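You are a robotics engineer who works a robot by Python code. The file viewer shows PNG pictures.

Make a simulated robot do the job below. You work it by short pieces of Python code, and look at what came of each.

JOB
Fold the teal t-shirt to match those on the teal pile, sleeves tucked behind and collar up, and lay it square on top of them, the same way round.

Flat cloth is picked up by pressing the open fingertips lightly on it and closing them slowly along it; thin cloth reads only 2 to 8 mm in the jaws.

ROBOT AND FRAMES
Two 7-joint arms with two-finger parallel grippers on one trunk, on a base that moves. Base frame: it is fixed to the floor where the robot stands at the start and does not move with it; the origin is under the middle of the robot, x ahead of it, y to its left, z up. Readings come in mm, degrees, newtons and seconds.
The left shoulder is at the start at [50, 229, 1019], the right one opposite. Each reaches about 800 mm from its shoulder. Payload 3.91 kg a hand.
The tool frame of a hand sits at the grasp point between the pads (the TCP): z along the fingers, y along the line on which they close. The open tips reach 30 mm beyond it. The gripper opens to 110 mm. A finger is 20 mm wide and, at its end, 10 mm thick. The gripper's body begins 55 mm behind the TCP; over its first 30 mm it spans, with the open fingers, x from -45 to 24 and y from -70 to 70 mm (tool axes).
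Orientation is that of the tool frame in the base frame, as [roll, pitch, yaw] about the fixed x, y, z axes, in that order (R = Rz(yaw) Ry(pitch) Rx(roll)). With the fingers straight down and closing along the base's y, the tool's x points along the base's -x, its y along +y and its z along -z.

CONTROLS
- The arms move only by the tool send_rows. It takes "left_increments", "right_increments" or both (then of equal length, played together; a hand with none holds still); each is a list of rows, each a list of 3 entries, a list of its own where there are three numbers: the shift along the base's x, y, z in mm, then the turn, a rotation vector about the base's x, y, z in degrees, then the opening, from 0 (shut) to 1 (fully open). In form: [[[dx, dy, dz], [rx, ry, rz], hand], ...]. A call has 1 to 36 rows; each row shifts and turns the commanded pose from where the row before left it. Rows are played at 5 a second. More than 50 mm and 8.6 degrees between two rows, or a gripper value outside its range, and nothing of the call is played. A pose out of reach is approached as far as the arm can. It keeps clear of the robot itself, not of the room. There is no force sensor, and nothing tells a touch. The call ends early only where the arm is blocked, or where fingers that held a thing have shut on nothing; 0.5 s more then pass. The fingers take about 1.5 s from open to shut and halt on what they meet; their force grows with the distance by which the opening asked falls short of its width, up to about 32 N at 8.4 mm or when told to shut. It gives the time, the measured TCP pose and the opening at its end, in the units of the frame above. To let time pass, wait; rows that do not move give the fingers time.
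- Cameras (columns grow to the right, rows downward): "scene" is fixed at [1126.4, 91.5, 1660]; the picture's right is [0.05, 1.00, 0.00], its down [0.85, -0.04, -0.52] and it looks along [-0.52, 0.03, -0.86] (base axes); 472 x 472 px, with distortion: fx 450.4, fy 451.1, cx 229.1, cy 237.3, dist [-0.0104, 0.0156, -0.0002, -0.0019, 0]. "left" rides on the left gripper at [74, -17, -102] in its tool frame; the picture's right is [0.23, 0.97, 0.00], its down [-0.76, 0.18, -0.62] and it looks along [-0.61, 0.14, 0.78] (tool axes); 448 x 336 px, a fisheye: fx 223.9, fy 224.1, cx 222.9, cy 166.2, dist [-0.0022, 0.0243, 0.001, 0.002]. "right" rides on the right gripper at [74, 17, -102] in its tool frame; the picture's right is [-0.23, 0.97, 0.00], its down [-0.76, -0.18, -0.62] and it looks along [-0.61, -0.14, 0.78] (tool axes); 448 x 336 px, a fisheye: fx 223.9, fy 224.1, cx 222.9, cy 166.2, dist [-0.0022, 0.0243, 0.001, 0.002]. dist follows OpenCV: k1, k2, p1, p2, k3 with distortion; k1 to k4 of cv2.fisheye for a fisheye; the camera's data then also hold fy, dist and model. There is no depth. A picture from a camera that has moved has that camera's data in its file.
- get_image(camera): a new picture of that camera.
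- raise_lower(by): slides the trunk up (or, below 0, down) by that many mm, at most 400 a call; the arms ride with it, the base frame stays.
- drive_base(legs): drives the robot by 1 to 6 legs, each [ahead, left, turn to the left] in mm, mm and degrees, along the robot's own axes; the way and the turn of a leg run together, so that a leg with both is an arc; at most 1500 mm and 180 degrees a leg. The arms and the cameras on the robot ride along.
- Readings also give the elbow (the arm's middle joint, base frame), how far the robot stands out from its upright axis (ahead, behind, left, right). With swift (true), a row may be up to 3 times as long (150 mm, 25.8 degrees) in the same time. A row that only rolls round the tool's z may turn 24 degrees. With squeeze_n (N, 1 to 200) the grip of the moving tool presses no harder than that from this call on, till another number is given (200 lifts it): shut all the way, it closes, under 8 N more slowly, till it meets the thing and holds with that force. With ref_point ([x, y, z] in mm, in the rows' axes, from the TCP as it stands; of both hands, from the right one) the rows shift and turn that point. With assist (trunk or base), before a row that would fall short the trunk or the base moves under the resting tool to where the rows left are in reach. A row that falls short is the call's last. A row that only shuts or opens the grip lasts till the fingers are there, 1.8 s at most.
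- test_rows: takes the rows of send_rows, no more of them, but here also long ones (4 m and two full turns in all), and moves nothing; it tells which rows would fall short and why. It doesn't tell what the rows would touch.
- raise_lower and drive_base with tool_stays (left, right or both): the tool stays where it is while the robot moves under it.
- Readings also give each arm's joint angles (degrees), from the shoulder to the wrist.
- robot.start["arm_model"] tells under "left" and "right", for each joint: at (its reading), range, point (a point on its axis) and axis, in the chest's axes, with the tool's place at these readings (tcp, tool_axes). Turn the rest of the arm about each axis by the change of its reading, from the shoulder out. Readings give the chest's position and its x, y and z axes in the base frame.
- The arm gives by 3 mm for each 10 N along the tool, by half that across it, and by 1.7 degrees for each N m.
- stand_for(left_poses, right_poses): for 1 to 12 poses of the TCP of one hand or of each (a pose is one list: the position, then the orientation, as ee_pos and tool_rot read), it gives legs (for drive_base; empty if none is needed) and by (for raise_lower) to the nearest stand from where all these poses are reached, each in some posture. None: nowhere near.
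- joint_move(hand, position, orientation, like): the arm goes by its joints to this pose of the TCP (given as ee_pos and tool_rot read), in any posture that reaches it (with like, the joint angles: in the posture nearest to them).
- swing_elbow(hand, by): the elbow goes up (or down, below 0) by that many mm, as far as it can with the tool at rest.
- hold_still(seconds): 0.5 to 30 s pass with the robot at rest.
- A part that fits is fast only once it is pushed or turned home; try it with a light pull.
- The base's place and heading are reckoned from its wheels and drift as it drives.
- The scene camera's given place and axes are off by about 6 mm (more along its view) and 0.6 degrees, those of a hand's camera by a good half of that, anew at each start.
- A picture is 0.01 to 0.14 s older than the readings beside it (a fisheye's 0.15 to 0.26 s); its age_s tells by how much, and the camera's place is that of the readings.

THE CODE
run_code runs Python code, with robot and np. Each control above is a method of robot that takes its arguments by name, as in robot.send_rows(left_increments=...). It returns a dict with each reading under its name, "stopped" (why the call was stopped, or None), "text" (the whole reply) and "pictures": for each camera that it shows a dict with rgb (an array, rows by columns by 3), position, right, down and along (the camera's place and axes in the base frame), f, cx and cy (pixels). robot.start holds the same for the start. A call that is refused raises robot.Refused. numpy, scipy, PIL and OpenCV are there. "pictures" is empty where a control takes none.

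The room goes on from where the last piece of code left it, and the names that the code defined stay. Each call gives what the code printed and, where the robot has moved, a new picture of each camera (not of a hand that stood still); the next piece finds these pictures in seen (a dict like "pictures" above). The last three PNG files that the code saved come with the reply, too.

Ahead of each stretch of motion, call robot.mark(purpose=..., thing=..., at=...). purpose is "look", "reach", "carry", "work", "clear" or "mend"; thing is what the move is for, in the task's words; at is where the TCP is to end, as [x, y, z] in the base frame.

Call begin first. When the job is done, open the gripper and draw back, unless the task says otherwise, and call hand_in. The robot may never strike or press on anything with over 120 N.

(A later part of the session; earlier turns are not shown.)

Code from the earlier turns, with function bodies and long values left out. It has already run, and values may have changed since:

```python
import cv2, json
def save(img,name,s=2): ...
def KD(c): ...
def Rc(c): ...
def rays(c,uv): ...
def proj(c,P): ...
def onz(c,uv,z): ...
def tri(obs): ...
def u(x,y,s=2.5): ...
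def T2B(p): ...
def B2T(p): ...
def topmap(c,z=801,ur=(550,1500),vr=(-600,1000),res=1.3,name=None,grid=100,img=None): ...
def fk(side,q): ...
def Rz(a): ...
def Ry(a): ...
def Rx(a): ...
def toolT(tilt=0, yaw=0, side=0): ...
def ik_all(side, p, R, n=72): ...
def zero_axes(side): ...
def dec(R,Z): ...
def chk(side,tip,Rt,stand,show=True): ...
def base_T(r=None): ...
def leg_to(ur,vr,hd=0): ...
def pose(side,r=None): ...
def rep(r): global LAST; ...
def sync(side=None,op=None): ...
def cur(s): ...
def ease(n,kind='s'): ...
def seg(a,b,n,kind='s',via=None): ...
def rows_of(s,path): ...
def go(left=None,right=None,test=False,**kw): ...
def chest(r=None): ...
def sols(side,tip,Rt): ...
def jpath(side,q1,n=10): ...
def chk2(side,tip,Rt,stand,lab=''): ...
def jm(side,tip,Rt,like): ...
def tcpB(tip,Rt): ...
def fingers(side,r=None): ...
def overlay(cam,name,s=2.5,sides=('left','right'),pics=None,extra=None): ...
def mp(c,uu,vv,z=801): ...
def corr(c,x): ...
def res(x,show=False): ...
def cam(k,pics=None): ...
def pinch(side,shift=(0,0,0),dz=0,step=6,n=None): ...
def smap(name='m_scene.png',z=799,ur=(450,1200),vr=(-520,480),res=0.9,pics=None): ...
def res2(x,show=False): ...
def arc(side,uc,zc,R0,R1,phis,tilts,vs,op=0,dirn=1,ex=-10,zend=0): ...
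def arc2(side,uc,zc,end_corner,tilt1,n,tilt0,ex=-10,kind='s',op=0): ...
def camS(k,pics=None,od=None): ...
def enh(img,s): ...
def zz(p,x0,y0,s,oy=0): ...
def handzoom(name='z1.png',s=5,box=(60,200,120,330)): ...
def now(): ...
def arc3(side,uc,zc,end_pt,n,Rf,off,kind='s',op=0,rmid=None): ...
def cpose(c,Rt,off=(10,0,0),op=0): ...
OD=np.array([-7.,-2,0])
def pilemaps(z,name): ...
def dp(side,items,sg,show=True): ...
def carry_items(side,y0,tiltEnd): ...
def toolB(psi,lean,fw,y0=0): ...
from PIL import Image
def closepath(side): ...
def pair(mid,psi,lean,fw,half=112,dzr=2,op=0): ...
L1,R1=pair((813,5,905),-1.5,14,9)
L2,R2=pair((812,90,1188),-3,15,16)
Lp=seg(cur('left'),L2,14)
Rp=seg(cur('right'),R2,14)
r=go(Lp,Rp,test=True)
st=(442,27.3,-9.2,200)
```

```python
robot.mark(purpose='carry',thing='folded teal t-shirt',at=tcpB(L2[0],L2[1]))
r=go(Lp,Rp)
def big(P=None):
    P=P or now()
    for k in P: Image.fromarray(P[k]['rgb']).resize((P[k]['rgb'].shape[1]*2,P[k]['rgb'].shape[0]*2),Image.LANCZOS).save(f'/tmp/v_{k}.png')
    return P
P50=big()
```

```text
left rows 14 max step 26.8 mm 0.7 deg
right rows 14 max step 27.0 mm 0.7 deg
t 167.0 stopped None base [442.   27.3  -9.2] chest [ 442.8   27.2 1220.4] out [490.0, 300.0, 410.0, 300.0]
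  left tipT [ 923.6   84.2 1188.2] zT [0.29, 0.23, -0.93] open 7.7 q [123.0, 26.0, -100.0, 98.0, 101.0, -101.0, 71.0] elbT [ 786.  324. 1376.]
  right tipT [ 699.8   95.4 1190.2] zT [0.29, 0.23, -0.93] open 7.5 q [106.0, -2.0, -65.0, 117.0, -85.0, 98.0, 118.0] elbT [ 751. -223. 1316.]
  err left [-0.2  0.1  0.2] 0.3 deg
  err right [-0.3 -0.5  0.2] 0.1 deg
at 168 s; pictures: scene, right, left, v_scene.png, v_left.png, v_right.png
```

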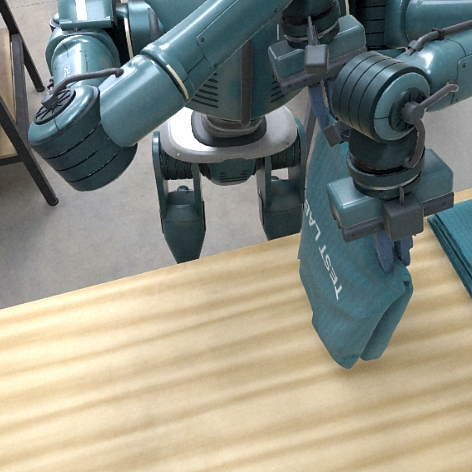

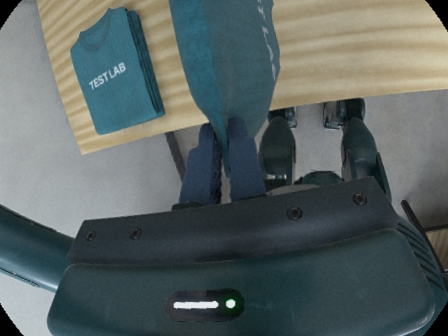

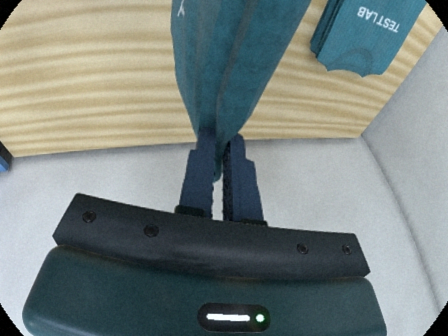

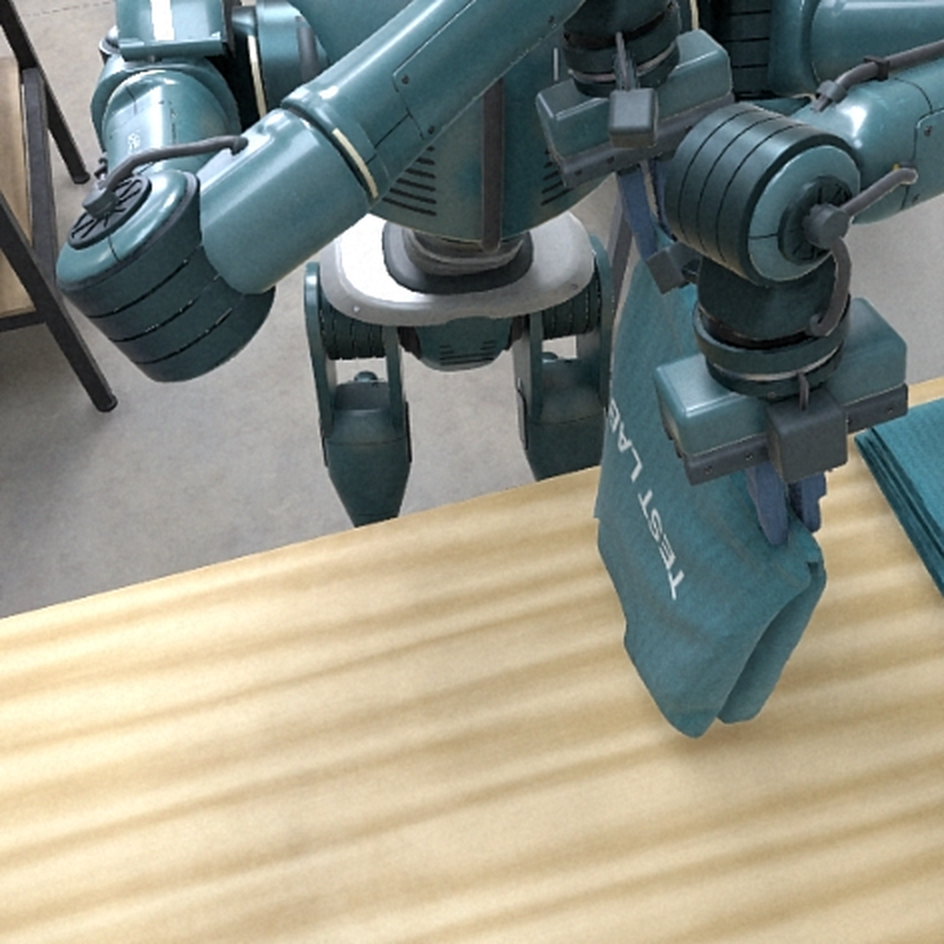

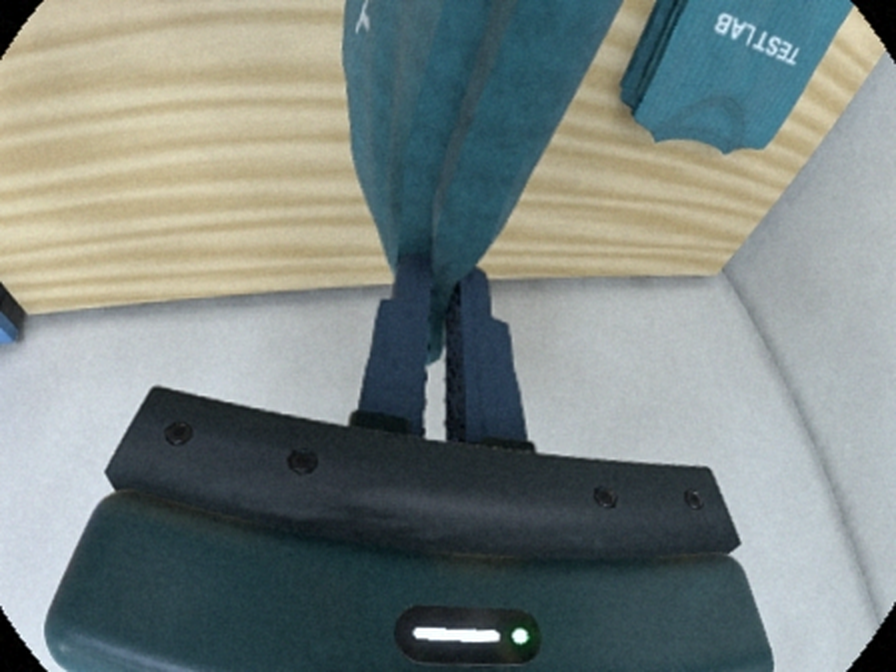

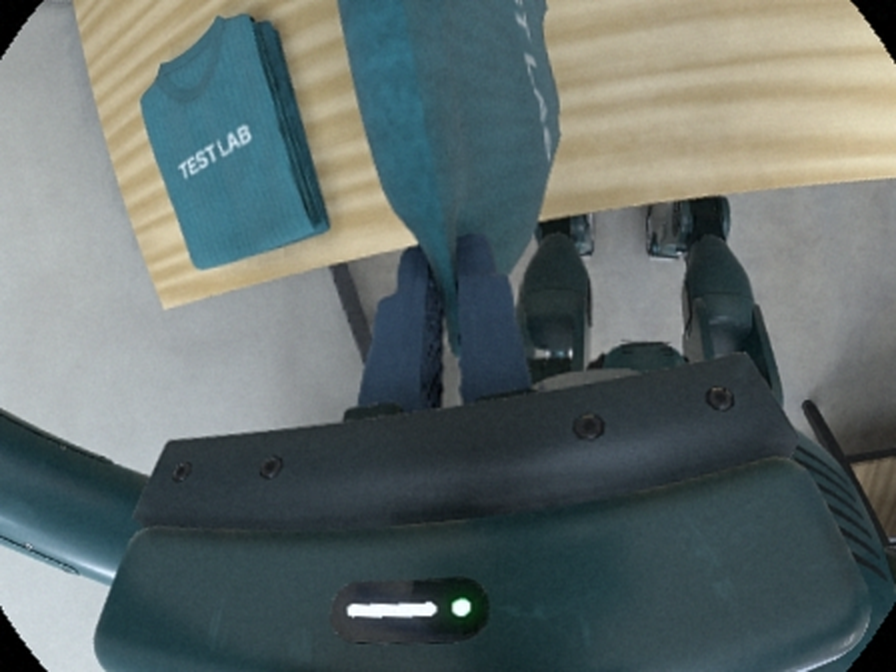

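```python
cs=cam('scene',P50)
for uv in [(348,368),(313,322),(298,258),(378,358),(412,285)]:
    d=B2T(rays(cs,uv)[0]);p=B2T(cs['position'])
    print(uv,[ (p+d*(z-p[2])/d[2]).round() for z in (800,820,840,860,880)])
cr=cam('right',P50);cl=cam('left',P50)
a=topmap(cr,z=850,ur=(620,1120),vr=(330,760),res=0.8,grid=50)
b=topmap(cl,z=850,ur=(620,1120),vr=(330,760),res=0.8,grid=50)
Image.fromarray(np.hstack([a,b])).save('/tmp/pm.png')
Image.fromarray(enh(P50['scene']['rgb'][120:400,260:472],4)).save('/tmp/z.png')
```

```text
(348, 368) [array([955., 109., 800.]), array([959., 103., 820.]), array([963.,  96., 840.]), array([967.,  90., 860.]), array([970.,  83., 880.])]
(313, 322) [array([852.,  80., 800.]), array([858.,  74., 820.]), array([864.,  68., 840.]), array([871.,  62., 860.]), array([877.,  57., 880.])]
(298, 258) [array([708., 103., 800.]), array([718.,  97., 820.]), array([727.,  90., 840.]), array([737.,  84., 860.]), array([746.,  78., 880.])]
(378, 358) [array([954., 172., 800.]), array([958., 164., 820.]), array([962., 156., 840.]), array([966., 148., 860.]), array([969., 140., 880.])]
(412, 285) [array([835., 307., 800.]), array([842., 296., 820.]), array([848., 285., 840.]), array([855., 274., 860.]), array([862., 263., 880.])]
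at 168 s; pictures: pm.png, z.png
```

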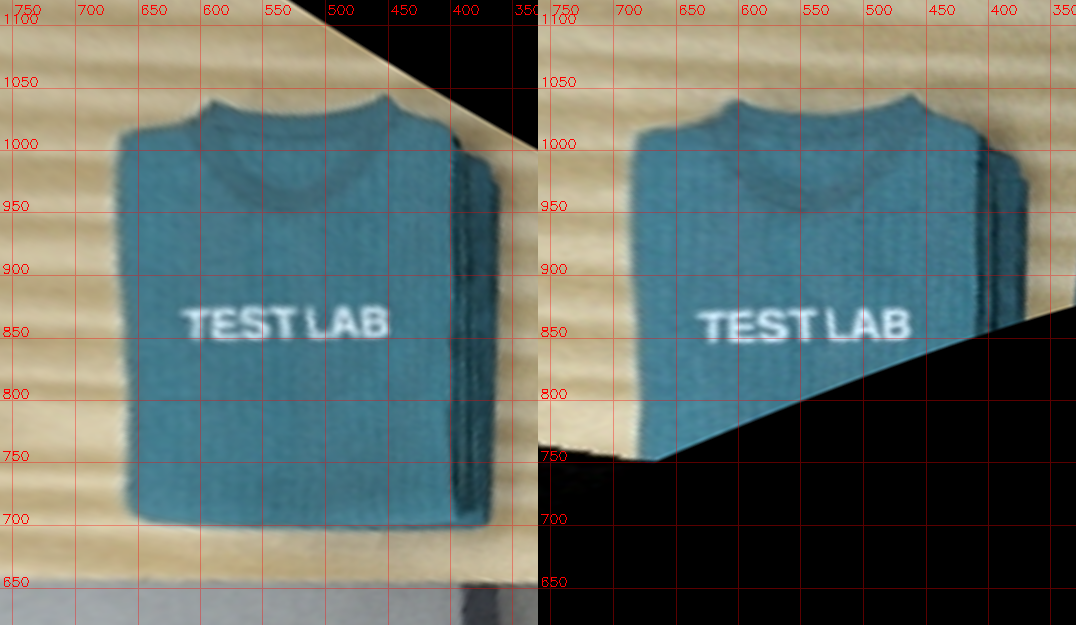

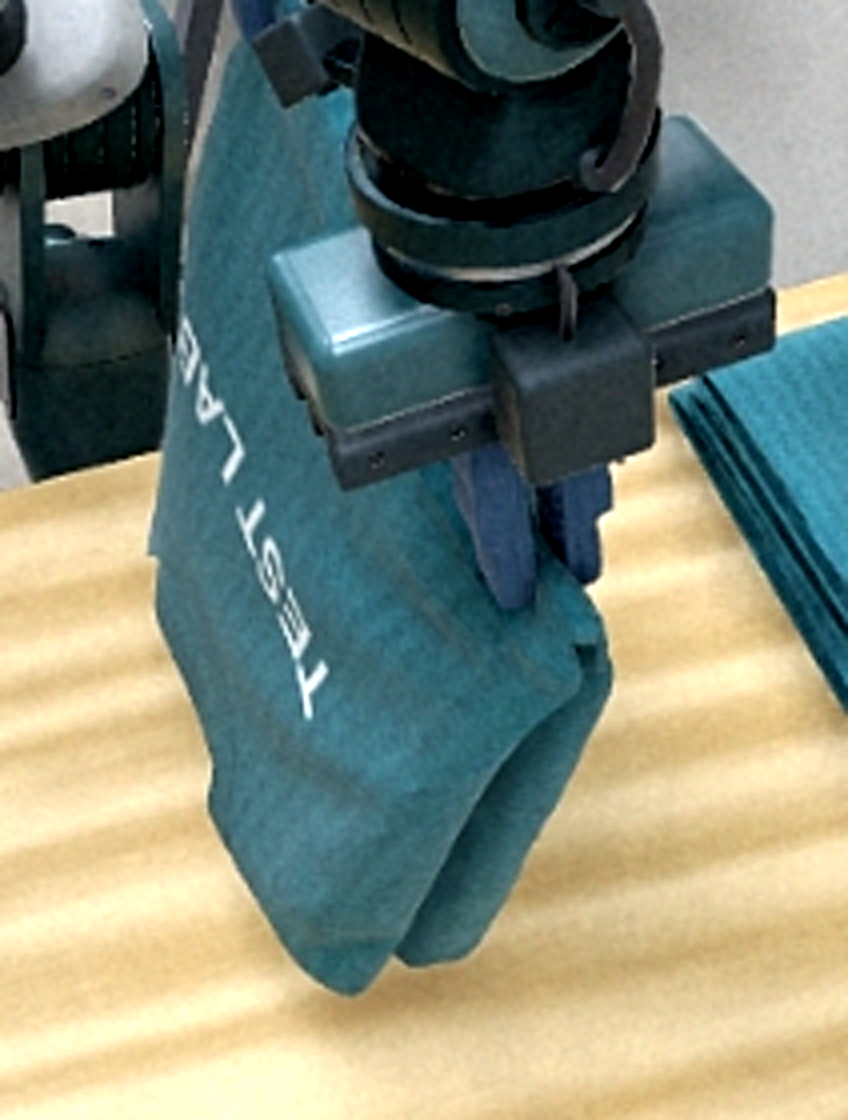

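```python
def pairpath(a,b,n,kind='s',via=None):
    # a,b = (u,v,z,psi,lean,fw)
    a=np.array(a,float);b=np.array(b,float);L=[];R=[]
    for t in ease(n,kind):
        t=min(t,1)
        x=a+(b-a)*t if via is None else (1-t)**2*a+2*t*(1-t)*np.array(via,float)+t*t*b
        l,r=pair(x[:3],x[3],x[4],x[5]);L.append(l);R.append(r)
    return L,R
A=(812,90,1188,-3,15,16);B=(922,28,1188,69,-35,0)
Lp,Rp=pairpath(A,B,18)
r=go(Lp,Rp,test=True)
st=(442,27.3,-9.2,200)
for i in (4,8,12,17):
    chk2('left',Lp[i][0],Lp[i][1],st);chk2('right',Rp[i][0],Rp[i][1],st)
print(robot.start['arm_model']['right'])
```

```text
left rows 18 max step 7.7 mm 6.2 deg
right rows 18 max step 17.1 mm 6.2 deg
every row is in reach
 left [ 946.  102. 1188.] d=450 | m=29 [135, 27, -118, 93, 116, -86, 77] | m=29 [135, 27, -118, 93, -64, 86, -103]
 right [ 728.   50. 1190.] d=376 | m=32 [136, 9, -91, 112, 123, -74, -102] | m=32 [136, 9, -91, 112, -57, 74, 78]
 left [ 961.  120. 1188.] d=442 | m=31 [129, 38, -110, 95, 112, -84, 95] | m=31 [129, 38, -110, 95, -68, 84, -85]
 right [ 773.   -2. 1190.] d=396 | m=32 [138, 10, -99, 107, 123, -81, -133] | m=32 [138, 10, -99, 107, -57, 81, 47]
 left [ 965.  131. 1188.] d=403 | m=37 [125, 49, -103, 105, 102, -78, 118] | m=37 [125, 49, -103, 105, -78, 78, -62]
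 right [ 829.  -47. 1190.] d=397 | m=19 [129, 13, -96, 106, 105, -92, -153] | m=31 [137, 12, -103, 106, -69, 84, 25]
 left [ 962.  133. 1188.] d=356 | m=28 [106, 54, -79, 116, 81, -85, 142] | m=28 [106, 54, -79, 116, -99, 85, -38]
 right [ 882.  -77. 1190.] d=386 | m=3 [129, 17, -100, 109, 91, -87, -169] | m=33 [137, 15, -109, 109, -83, 79, 11]
{'at': [137.14, 20.95, -97.38, 94.84, -45.72, 96.84, -106.11], 'range': [[-66.0, 170.0], [-23.0, 147.0], [-147.0, 147.0], [2.0, 144.0], [-164.0, 164.0], [-115.0, 115.0], [-172.0, 172.0]], 'point': [[50.0, -164.6, 0.0], [50.0, -229.0, 0.0], [109.1, -262.3, 63.7], [253.6, -321.3, 215.7], [293.8, -235.4, 240.6], [351.0, -41.0, 263.9], [351.1, -41.3, 208.9]], 'axis': [[0.0, -1.0, 0.0], [0.7331, 0.0, -0.6802], [0.6352, -0.3575, 0.6846], [-0.6958, 0.1199, 0.7082], [0.2805, 0.953, 0.1142], [-0.9592, 0.2828, -0.0044], [0.0028, -0.0059, -1.0]], 'slides': [False, False, False, False, False, False, False], 'tcp': [351.5, -42.1, 73.9], 'tool_axes': [[-1.0, 0.0055, -0.0029], [0.0055, 1.0, -0.0059], [0.0028, -0.0059, -1.0]]}
at 168 s; pictures: scene
```

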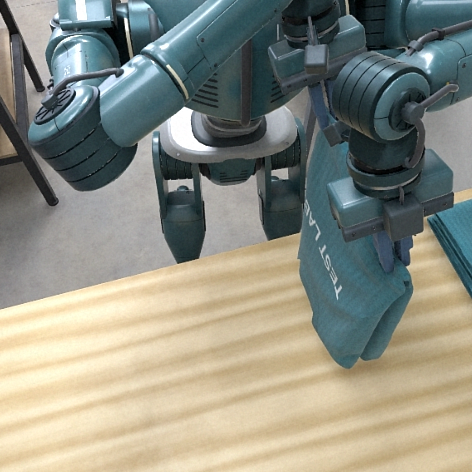

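```python
robot.mark(purpose='carry',thing='folded teal t-shirt',at=tcpB(Lp[-1][0]+[0,0,64],Lp[-1][1]))
r=go(Lp,Rp)
if r['stopped'] is None:
    rep(robot.raise_lower(by=62));sync()
P51=big()
```

```text
left rows 18 max step 7.7 mm 6.2 deg
right rows 18 max step 17.1 mm 6.2 deg
t 172.3 stopped None base [442.1  27.3  -9.2] chest [ 442.7   26.9 1219.7] out [510.0, 300.0, 530.0, 360.0]
  left tipT [ 962.2  132.8 1188.4] zT [0.54, -0.21, -0.82] open 7.0 q [123.0, 54.0, -99.0, 116.0, 87.0, -74.0, 142.0] elbT [ 732.  455. 1324.]
  right tipT [ 882.   -77.2 1190.4] zT [0.54, -0.21, -0.82] open 7.0 q [120.0, 18.0, -91.0, 109.0, -95.0, 96.0, 11.0] elbT [ 702. -326. 1368.]
  err left [0.1 0.4 0.3] 0.3 deg
  err right [ 0.1 -0.6  0.4] 0.1 deg
t 174.0 stopped None base [442.1  27.3  -9.2] chest [ 443.1   26.8 1281. ] out [510.0, 300.0, 530.0, 360.0]
  left tipT [ 962.3  131.9 1249.8] zT [0.53, -0.21, -0.82] open 7.0 q [123.0, 54.0, -100.0, 116.0, 88.0, -74.0, 142.0] elbT [ 732.  454. 1387.]
  right tipT [ 882.   -76.7 1251.3] zT [0.53, -0.21, -0.82] open 7.0 q [120.0, 18.0, -92.0, 109.0, -95.0, 96.0, 11.0] elbT [ 701. -325. 1431.]
at 175 s; pictures: scene, right, left, v_scene.png, v_left.png, v_right.png
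```

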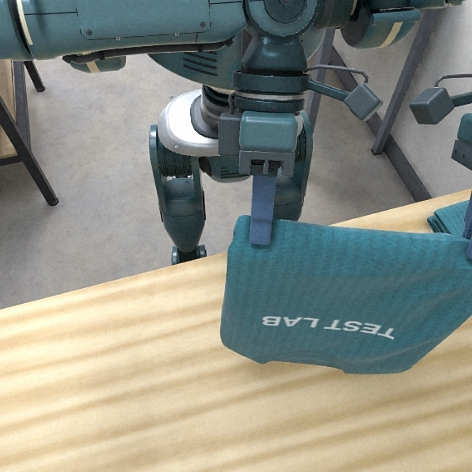

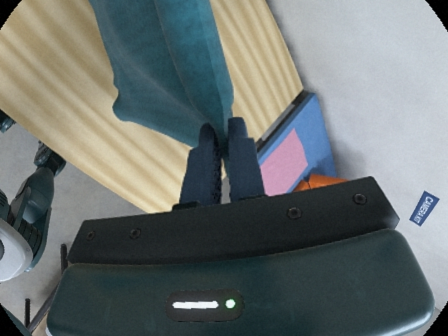

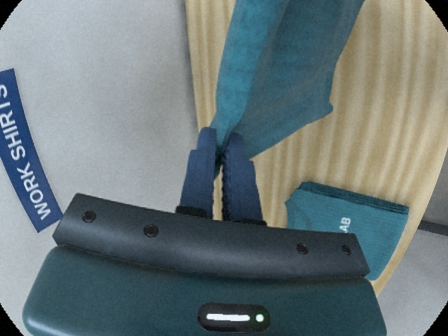

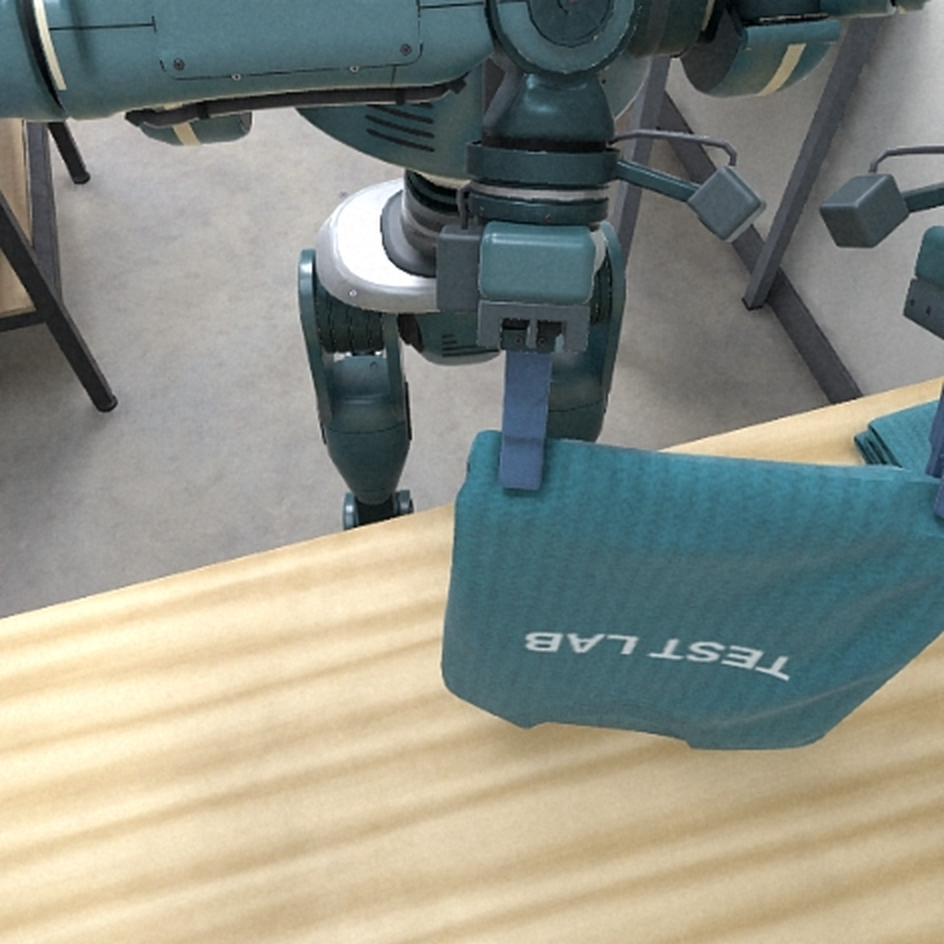

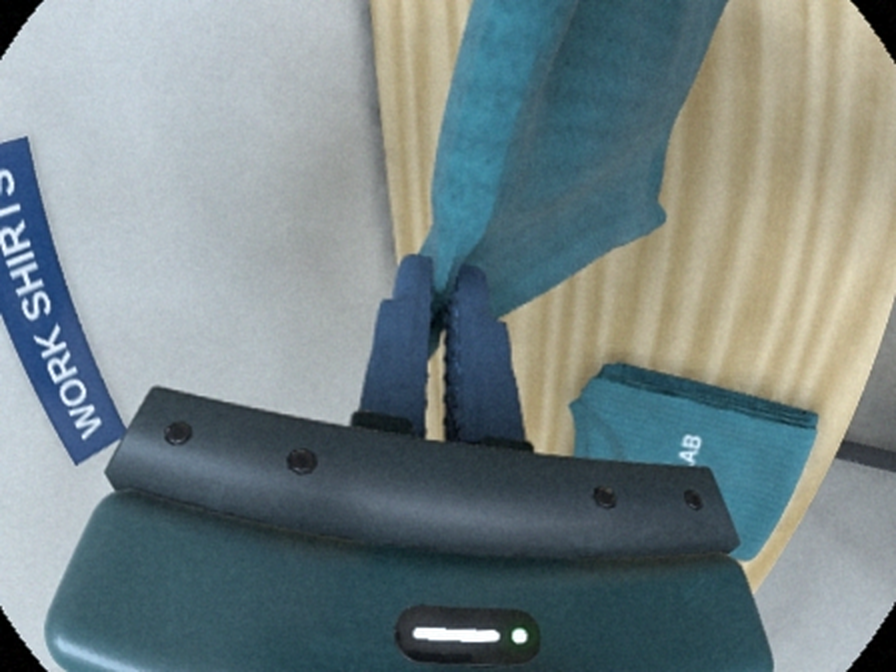

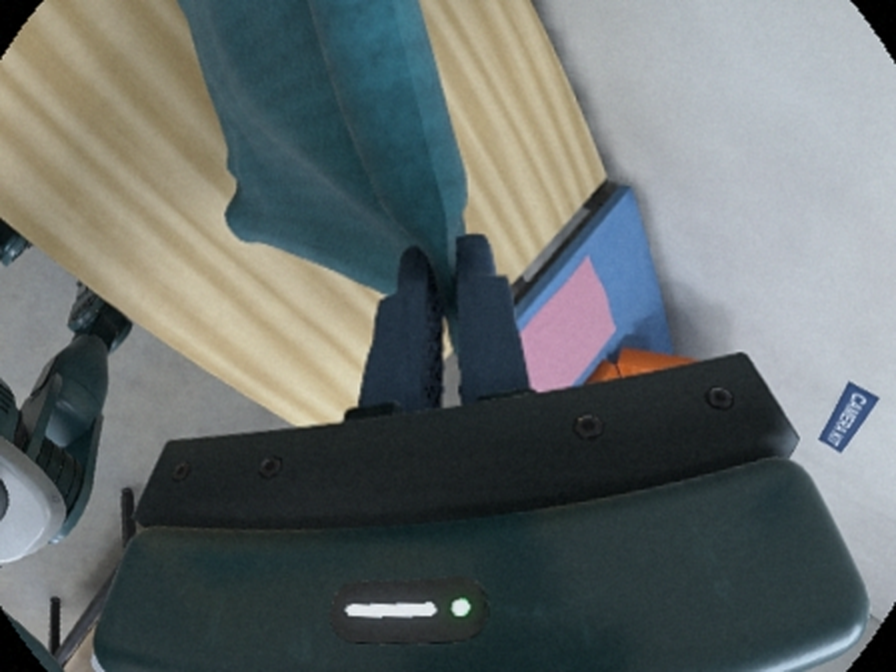

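```python
cs=cam('scene',P51)
def vmap(c,mid,psi,off,sr=(-200,200),zr=(860,1300),res=0.6):
    e=Rz(psi)@np.array([1,0,0.]);n=Rz(psi-90)@np.array([1,0,0.])
    ss=np.arange(sr[0],sr[1],res);zs=np.arange(zr[1],zr[0],-res)
    S_,Z_=np.meshgrid(ss,zs)
    P=np.array([mid[0],mid[1],0])+np.outer(S_.ravel(),e)+n*off+np.outer(Z_.ravel(),[0,0,1])
    uv=proj(c,T2B(P)).astype(np.float32).reshape(S_.shape+(2,))
    m=cv2.remap(np.ascontiguousarray(c['rgb']),uv[...,0],uv[...,1],cv2.INTER_CUBIC)
    for a in range(sr[0],sr[1],50):
        x=int((a-sr[0])/res);cv2.line(m,(x,0),(x,m.shape[0]),(255,0,0),1);cv2.putText(m,str(a),(x+2,14),0,0.45,(255,0,0),1)
    for a in range(900,zr[1],50):
        y=int((zr[1]-a)/res);cv2.line(m,(0,y),(m.shape[1],y),(255,0,0),1);cv2.putText(m,str(a),(2,y-2),0,0.45,(255,0,0),1)
    return m
mid=(cur('left')[0]+cur('right')[0])/2-OD
print(mid,OD)
Image.fromarray(np.hstack([vmap(cs,mid,69,5),vmap(cs,mid,69,35)])).save('/tmp/vm.png')
print(leg_to(385,380,12))
```

```text
[ 929.1   29.6 1250.6] [-7. -2.  0.]
[-48.703624500420865, 356.01975893443375, 21.2]
at 175 s; pictures: vm.png
```

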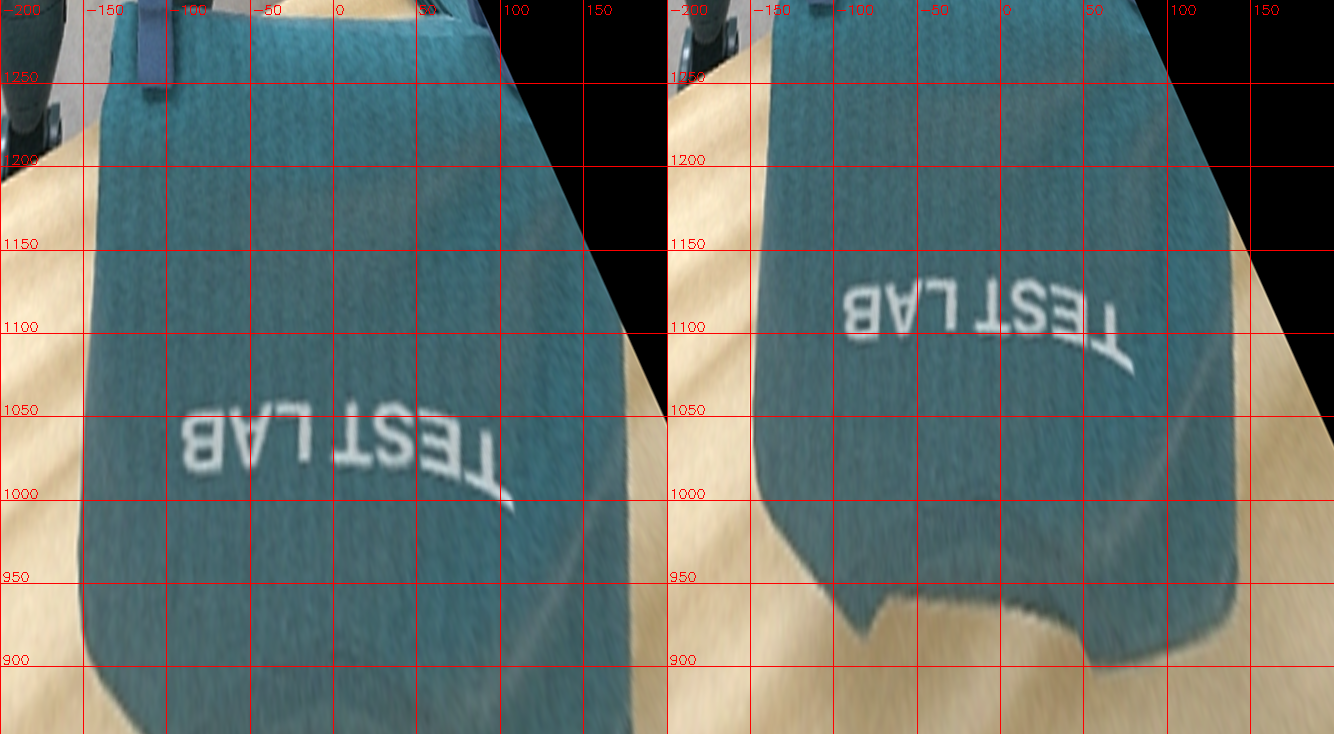

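```python
midT=(cur('left')[0]+cur('right')[0])/2
e=Rz(69)@np.array([1,0,0.]);n=Rz(-21)@np.array([1,0,0.])
def loc(p,mid=midT): 
    q=p-mid;return np.array([q@e,q@n,q[2]]).round()
for k,uv in (('left',(332,108)),('left',(331,85)),('left',(345,40)),('right',(114,108)),('right',(118,92)),('right',(114,82)),('right',(100,35))):
    c=cam(k,P51);d=B2T(rays(c,uv)[0]);p=B2T(c['position'])
    print(k,uv,[loc(p+d*(midT[2]-h-p[2])/d[2]).tolist() for h in (260,290,320,350)])
for uv in [(264,364),(346,374),(222,343),(408,370)]:
    d=B2T(rays(cs,uv)[0]);p=B2T(cs['position'])+OD
    print(uv,[loc(p+d*(midT[2]-h-p[2])/d[2]).tolist() for h in (290,310,330,350)])
Image.fromarray(np.hstack([enh(P51['left']['rgb'][0:170,190:390],4),enh(P51['right']['rgb'][0:170,60:260],4)])).save('/tmp/z.png')
```

```text
left (332, 108) [[119.0, -45.0, -260.0], [126.0, -44.0, -290.0], [133.0, -43.0, -320.0], [140.0, -41.0, -350.0]]
left (331, 85) [[85.0, -29.0, -260.0], [89.0, -26.0, -290.0], [93.0, -23.0, -320.0], [97.0, -20.0, -350.0]]
left (345, 40) [[9.0, -23.0, -260.0], [7.0, -19.0, -290.0], [5.0, -16.0, -320.0], [3.0, -13.0, -350.0]]
right (114, 108) [[-127.0, -44.0, -260.0], [-134.0, -42.0, -290.0], [-141.0, -41.0, -320.0], [-148.0, -39.0, -350.0]]
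right (118, 92) [[-105.0, -27.0, -260.0], [-111.0, -24.0, -290.0], [-116.0, -21.0, -320.0], [-121.0, -18.0, -350.0]]
right (114, 82) [[-87.0, -26.0, -260.0], [-91.0, -23.0, -290.0], [-95.0, -20.0, -320.0], [-99.0, -18.0, -350.0]]
right (100, 35) [[-8.0, -19.0, -260.0], [-5.0, -16.0, -290.0], [-3.0, -12.0, -320.0], [-0.0, -9.0, -350.0]]
(264, 364) [[-82.0, 47.0, -290.0], [-81.0, 41.0, -310.0], [-80.0, 35.0, -330.0], [-79.0, 30.0, -350.0]]
(346, 374) [[42.0, 52.0, -290.0], [47.0, 47.0, -310.0], [51.0, 41.0, -330.0], [56.0, 36.0, -350.0]]
(222, 343) [[-149.0, 19.0, -290.0], [-150.0, 12.0, -310.0], [-151.0, 6.0, -330.0], [-152.0, -1.0, -350.0]]
(408, 370) [[137.0, 39.0, -290.0], [144.0, 33.0, -310.0], [151.0, 27.0, -330.0], [159.0, 21.0, -350.0]]
at 175 s; pictures: z.png
```

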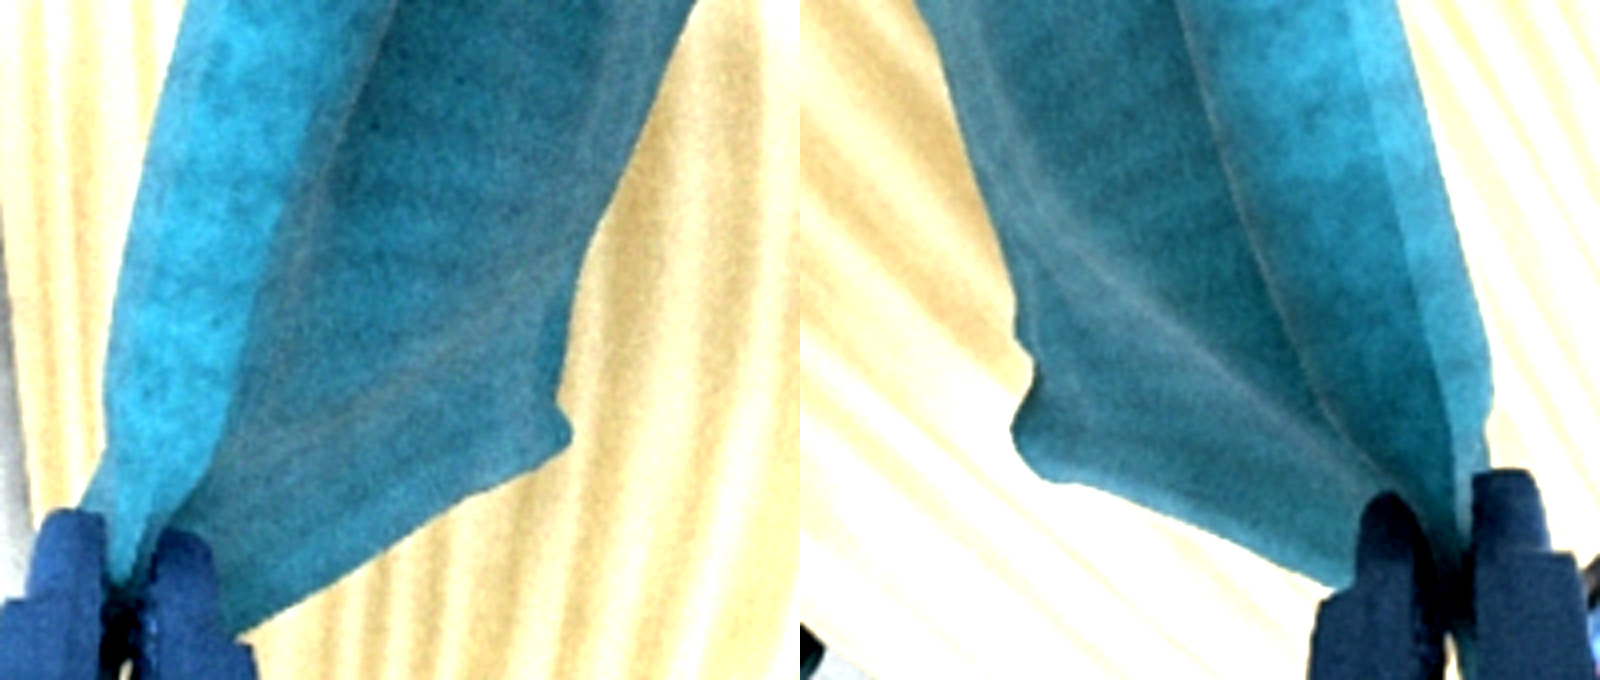

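```python
def xfer(path,st_from,st_to):
    dh=st_to[2]-st_from[2];Rr=Rz(dh)
    return [(Rr@(np.array(p)-np.array([st_from[0],st_from[1],0]))+np.array([st_to[0],st_to[1],0]),Rr@R,o) for p,R,o in path]
def poly(keys,ns):
    L=[];R=[]
    for a,b,n in zip(keys[:-1],keys[1:],ns):
        l,r=pairpath(a,b,n,'lin');L+=l;R+=r
    return L,R
now_st=base_T()
for st in [(385,380,12),(405,380,12),(420,380,12),(410,385,15)]:
    m0=xfer([(midT,np.eye(3),0)],now_st,st)[0][0]
    keys=[(m0[0],m0[1],m0[2],69+st[2]-now_st[2],-35,0),(1080,545,1230,90,-38,0),(1080,545,1160,90,-38,0),(1035,545,1140,90,-38,0),(918,545,1050,90,-38,0),(812,545,950,90,-38,0),(716,545,868,90,-38,0),(690,545,890,90,-38,0)]
    L,R=poly(keys,[8,3,2,5,5,5,2])
    print('stand',st,m0)
    r=go(xfer(L,st,now_st),xfer(R,st,now_st),test=True)
    for i in (7,10,27):
        chk2('left',L[i][0],L[i][1],st+(262,));chk2('right',R[i][0],R[i][1],st+(262,))
```

```text
stand (385, 380, 12) [ 832.5  553.9 1250.6]
left rows 30 max step 31.0 mm 0.5 deg
right rows 30 max step 30.9 mm 0.5 deg
every row is in reach
 left [1080.  657. 1230.] d=573 | m=39 [102, 16, -89, 48, 82, -65, 112] | m=39 [102, 16, -89, 48, -98, 65, -68]
 right [1080.  433. 1232.] d=549 | m=26 [95, 11, -72, 60, 52, -88, 146] | m=35 [105, 12, -92, 60, -111, 79, -29]
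 left [1080.  657. 1160.] d=562 | m=42 [95, 19, -90, 54, 77, -60, 117] | m=42 [95, 19, -90, 54, -103, 60, -63]
 right [1080.  433. 1162.] d=537 | m=26 [80, 10, -60, 65, 35, -89, 144] | m=37 [95, 14, -89, 65, -121, 77, -25]
 left [716. 657. 868.] d=312 | m=18 [-22, 0, 0, 126, 8, -67, 77] | none
 right [716. 433. 870.] d=371 | m=23 [-7, 1, -53, 113, -39, -89, 149] | m=23 [-7, 1, -53, 113, 141, 89, -31]
stand (405, 380, 12) [ 852.5  553.9 1250.6]
left rows 30 max step 29.5 mm 0.5 deg
right rows 30 max step 29.5 mm 0.5 deg
every row is in reach
 left [1080.  657. 1230.] d=554 | m=44 [103, 21, -89, 58, 81, -66, 117] | m=44 [103, 21, -89, 58, -99, 66, -63]
 right [1080.  433. 1232.] d=532 | m=22 [94, 13, -72, 67, 52, -91, 150] | m=37 [111, 14, -101, 67, -104, 76, -23]
 left [1080.  657. 1160.] d=542 | m=46 [96, 23, -90, 62, 75, -61, 122] | m=46 [96, 23, -90, 62, -105, 61, -58]
 right [1080.  433. 1162.] d=520 | m=22 [81, 13, -65, 71, 39, -91, 150] | m=39 [101, 16, -99, 71, -114, 75, -18]
 left [716. 657. 868.] d=300 | m=15 [-26, 0, 1, 129, 9, -66, 76] | none
 right [716. 433. 870.] d=366 | m=22 [-10, 1, -55, 114, -42, -89, 150] | m=24 [-10, 1, -55, 114, 138, 89, -30]
stand (420, 380, 12) [ 867.5  553.9 1250.6]
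left rows 30 max step 29.5 mm 0.5 deg
right rows 30 max step 29.5 mm 0.5 deg
every row is in reach
 left [1080.  657. 1230.] d=539 | m=47 [103, 24, -90, 64, 80, -67, 121] | m=47 [103, 24, -90, 64, -100, 67, -59]
 right [1080.  433. 1232.] d=519 | m=20 [91, 13, -67, 71, 48, -95, 150] | m=38 [111, 15, -101, 71, -104, 77, -20]
 left [1080.  657. 1160.] d=528 | m=48 [93, 26, -85, 68, 70, -64, 124] | m=49 [96, 26, -91, 68, -106, 61, -55]
 right [1080.  433. 1162.] d=507 | m=20 [81, 14, -65, 75, 39, -93, 152] | m=39 [105, 16, -103, 75, -111, 73, -14]
 left [716. 657. 868.] d=291 | m=13 [-29, 0, 2, 131, 10, -65, 76] | none
 right [716. 433. 870.] d=363 | m=22 [-15, -1, -54, 115, -46, -86, 148] | m=24 [-12, 1, -57, 115, 136, 89, -29]
stand (410, 385, 15) [ 847.8  582.1 1250.6]
left rows 30 max step 30.1 mm 0.5 deg
right rows 30 max step 29.5 mm 0.6 deg
every row is in reach
 left [1080.  657. 1230.] d=560 | m=39 [104, 16, -92, 55, 83, -65, 117] | m=39 [104, 16, -92, 55, -97, 65, -63]
 right [1080.  433. 1232.] d=513 | m=20 [92, 18, -69, 73, 50, -95, 151] | m=39 [113, 19, -105, 73, -103, 76, -19]
 left [1080.  657. 1160.] d=549 | m=41 [94, 18, -88, 60, 74, -62, 120] | m=41 [94, 18, -88, 60, -106, 62, -60]
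 right [1080.  433. 1162.] d=501 | m=20 [78, 18, -61, 77, 37, -95, 150] | m=40 [107, 21, -107, 77, -109, 72, -13]
 left [716. 657. 868.] d=303 | m=16 [-25, -1, -2, 128, 8, -66, 75] | none
 right [716. 433. 870.] d=355 | m=23 [-15, 1, -52, 116, -45, -87, 149] | m=25 [-11, 3, -55, 116, 138, 90, -28]
at 175 s; pictures: scene
```

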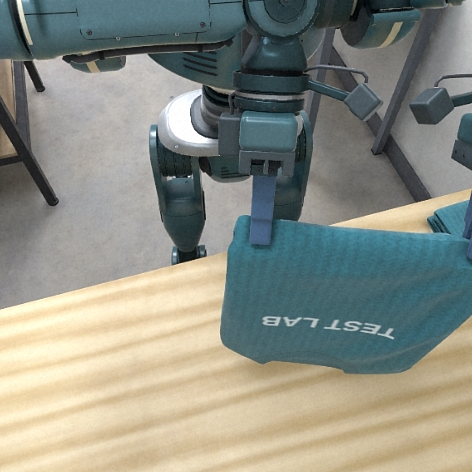

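```python
st=(390,376,12)
tp=xfer([cur('left')],base_T(),st)[0]
robot.mark(purpose='carry',thing='folded teal t-shirt',at=tcpB(tp[0],tp[1]))
rep(robot.drive_base(legs=[leg_to(*st)]));sync()
P52=big()
print(cur('left')[0],cur('right')[0])
```

```text
t 178.7 stopped None base [394.4 366.5  12.3] chest [ 390.9  366.  1280.9] out [510.0, 300.0, 530.0, 360.0]
  left tipT [ 836.6  652.7 1250.1] zT [0.58, -0.0, -0.82] open 7.0 q [123.0, 54.0, -100.0, 116.0, 88.0, -74.0, 142.0] elbT [ 505.  869. 1387.]
  right tipT [ 837.6  429.2 1251.7] zT [0.57, 0.0, -0.82] open 7.0 q [120.0, 18.0, -91.0, 109.0, -95.0, 96.0, 11.0] elbT [ 759.  132. 1431.]
[ 836.6  652.7 1250.1] [ 837.6  429.2 1251.7]
at 180 s; pictures: scene, right, left, v_scene.png, v_left.png, v_right.png
```

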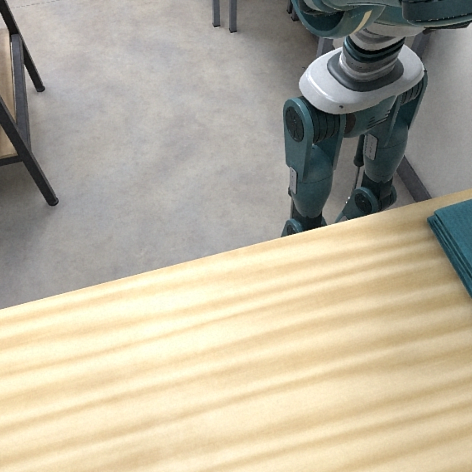

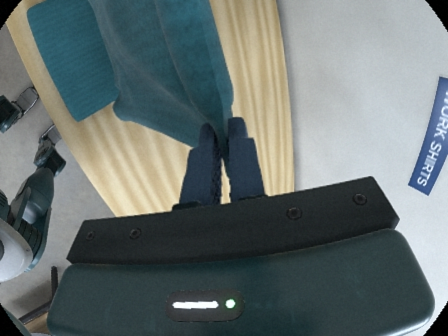

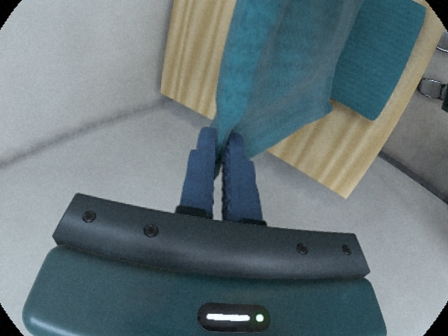

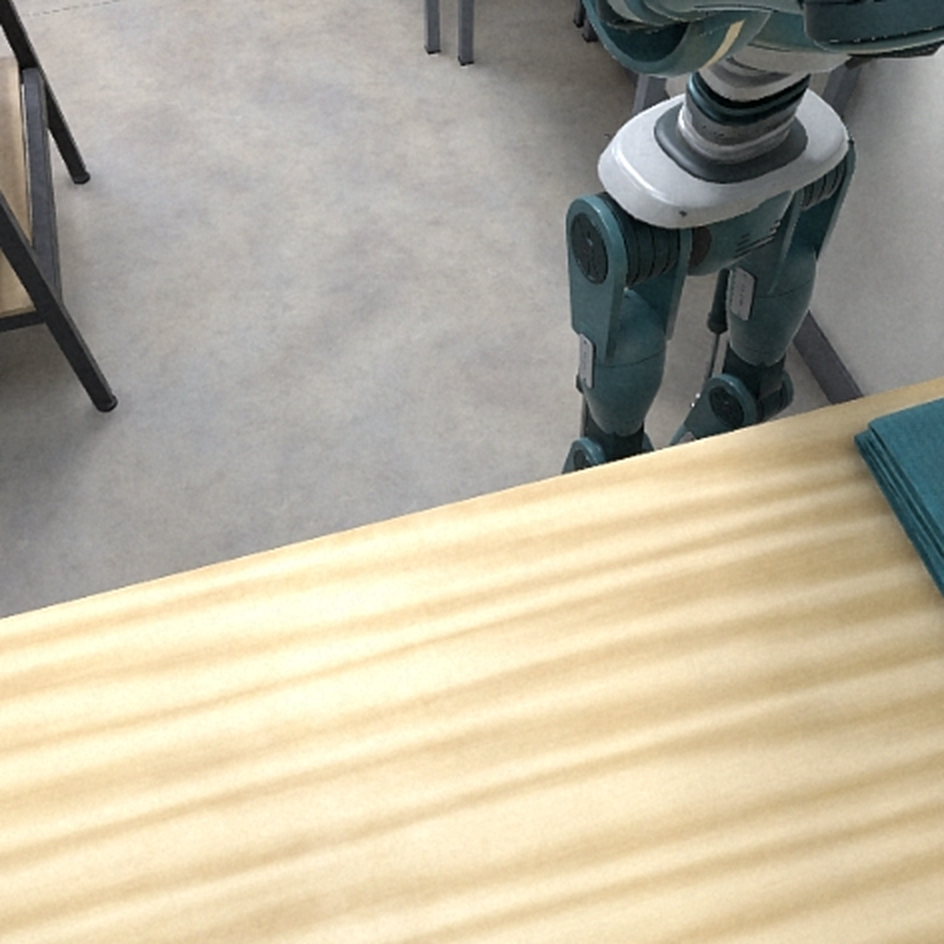

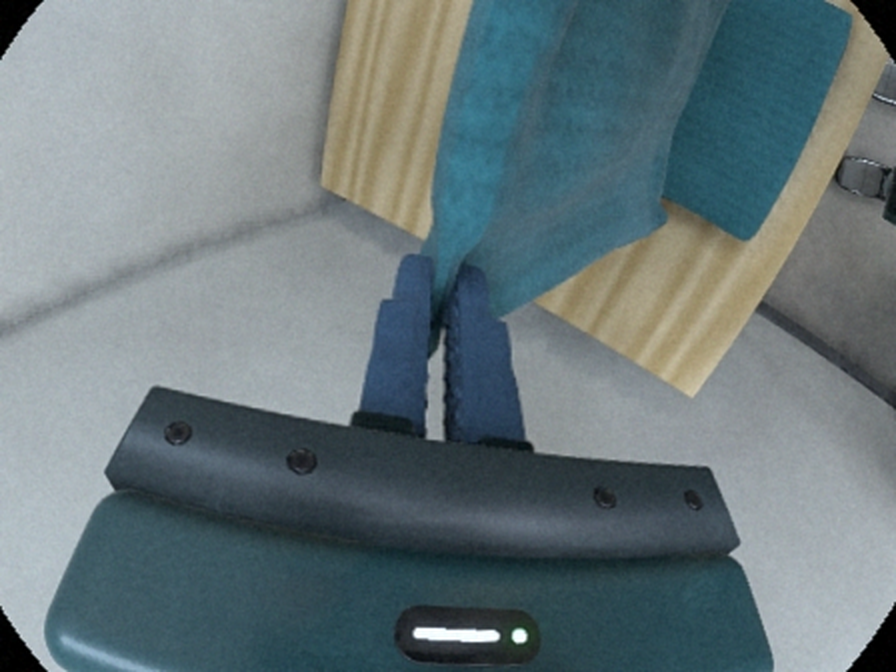

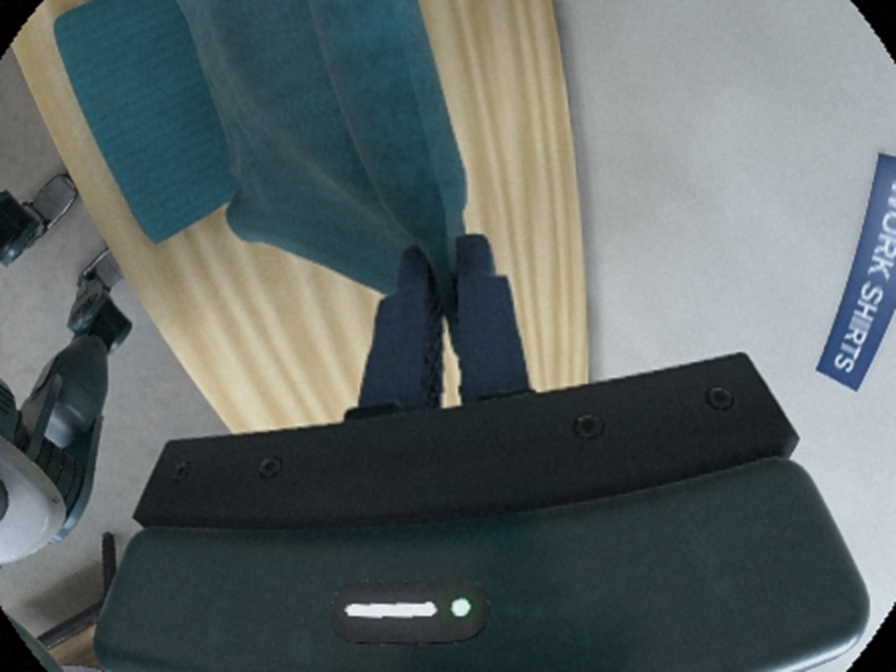

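```python
def two(P,z=850,ur=(620,1120),vr=(330,760),res=0.7,name='/tmp/pm.png'):
    a=topmap(cam('left',P),z=z,ur=ur,vr=vr,res=res,grid=50)
    b=topmap(cam('right',P),z=z,ur=ur,vr=vr,res=res,grid=50)
    Image.fromarray(np.hstack([a,b])).save(name)
two(P52,ur=(600,950))
cl,cr=cam('left',P52),cam('right',P52)
for nm,a,b in (('near-left',(374,120),(27,12)),('near-right',(426,7),(78,121))):
    X,res=tri([(cl,a),(cr,b)]);print(nm,B2T(X),res, B2T(onz(cl,a,845)[0]),B2T(onz(cr,b,845)[0]))
print('table corner',B2T(onz(cl,(347,198),797)[0]))
```

```text
near-left [693.5 685.1 752.4] [7.139119208044486, 7.139119208044674] [699.8 669.7 845. ] [711.7 656.  845. ]
near-right [702.2 386.9 799.2] [6.948471822594801, 6.948471822594686] [701.7 403.1 845. ] [714.3 395.  845. ]
table corner [638.8 905.8 797. ]
at 180 s; pictures: pm.png
```

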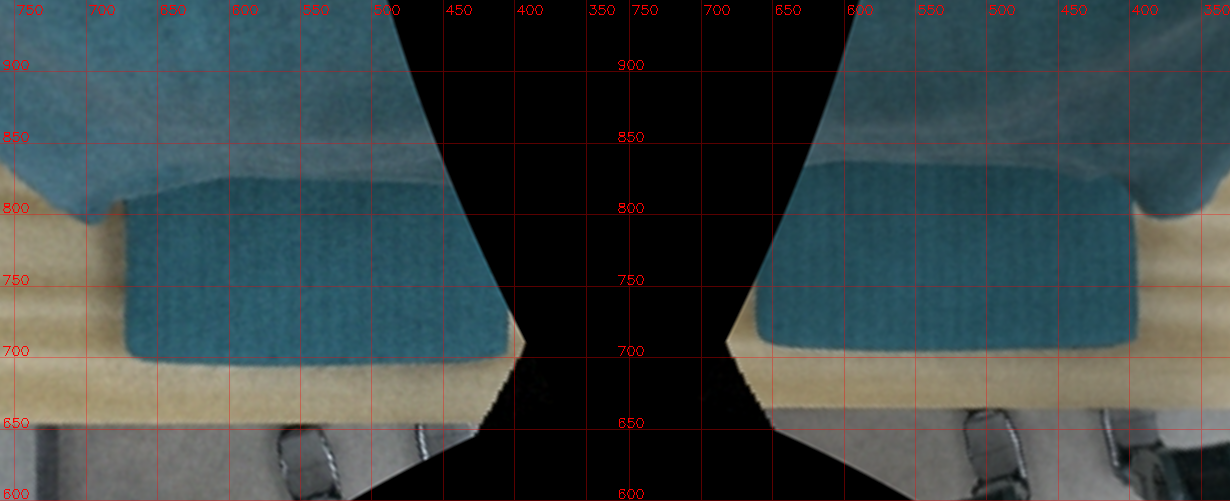

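```python
m=(cur('left')[0]+cur('right')[0])/2
A=(m[0],m[1],1250,90.3,-35,0);B=(1075,536,1200,90,-38,0)
Lp,Rp=pairpath(A,B,13,via=(1030,536,1252,90,-37,0))
r=go(Lp,Rp,test=True)
if 'short' not in r['text']:
    robot.mark(purpose='carry',thing='folded teal t-shirt',at=tcpB(Lp[-1][0],Lp[-1][1]))
    r=go(Lp,Rp)
    import time;time.sleep(1.0)
    P53=now()
    two(P53,ur=(620,1150))
    Image.fromarray(np.hstack([enh(P53['left']['rgb'][0:220,180:448],3),enh(P53['right']['rgb'][0:220,0:268],3)])).save('/tmp/z.png')
```

```text
left rows 13 max step 27.2 mm 0.3 deg
right rows 13 max step 27.0 mm 0.3 deg
every row is in reach
left rows 13 max step 27.2 mm 0.3 deg
right rows 13 max step 27.0 mm 0.3 deg
t 183.0 stopped None base [394.3 366.7  12.3] chest [ 390.3  366.2 1280.5] out [740.0, 300.0, 380.0, 350.0]
  left tipT [1074.2  648.3 1199.8] zT [0.62, 0.0, -0.79] open 7.0 q [104.0, 20.0, -99.0, 56.0, 87.0, -59.0, 117.0] elbT [ 656.  746. 1349.]
  right tipT [1074.3  424.6 1202.4] zT [0.61, -0.0, -0.79] open 7.0 q [106.0, 13.0, -99.0, 65.0, -108.0, 76.0, -23.0] elbT [ 788.  166. 1362.]
  err left [-0.8  0.3 -0.2] 0.2 deg
  err right [-0.6  0.8  0.5] 0.3 deg
at 184 s; pictures: scene, right, left, pm.png, z.png
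```

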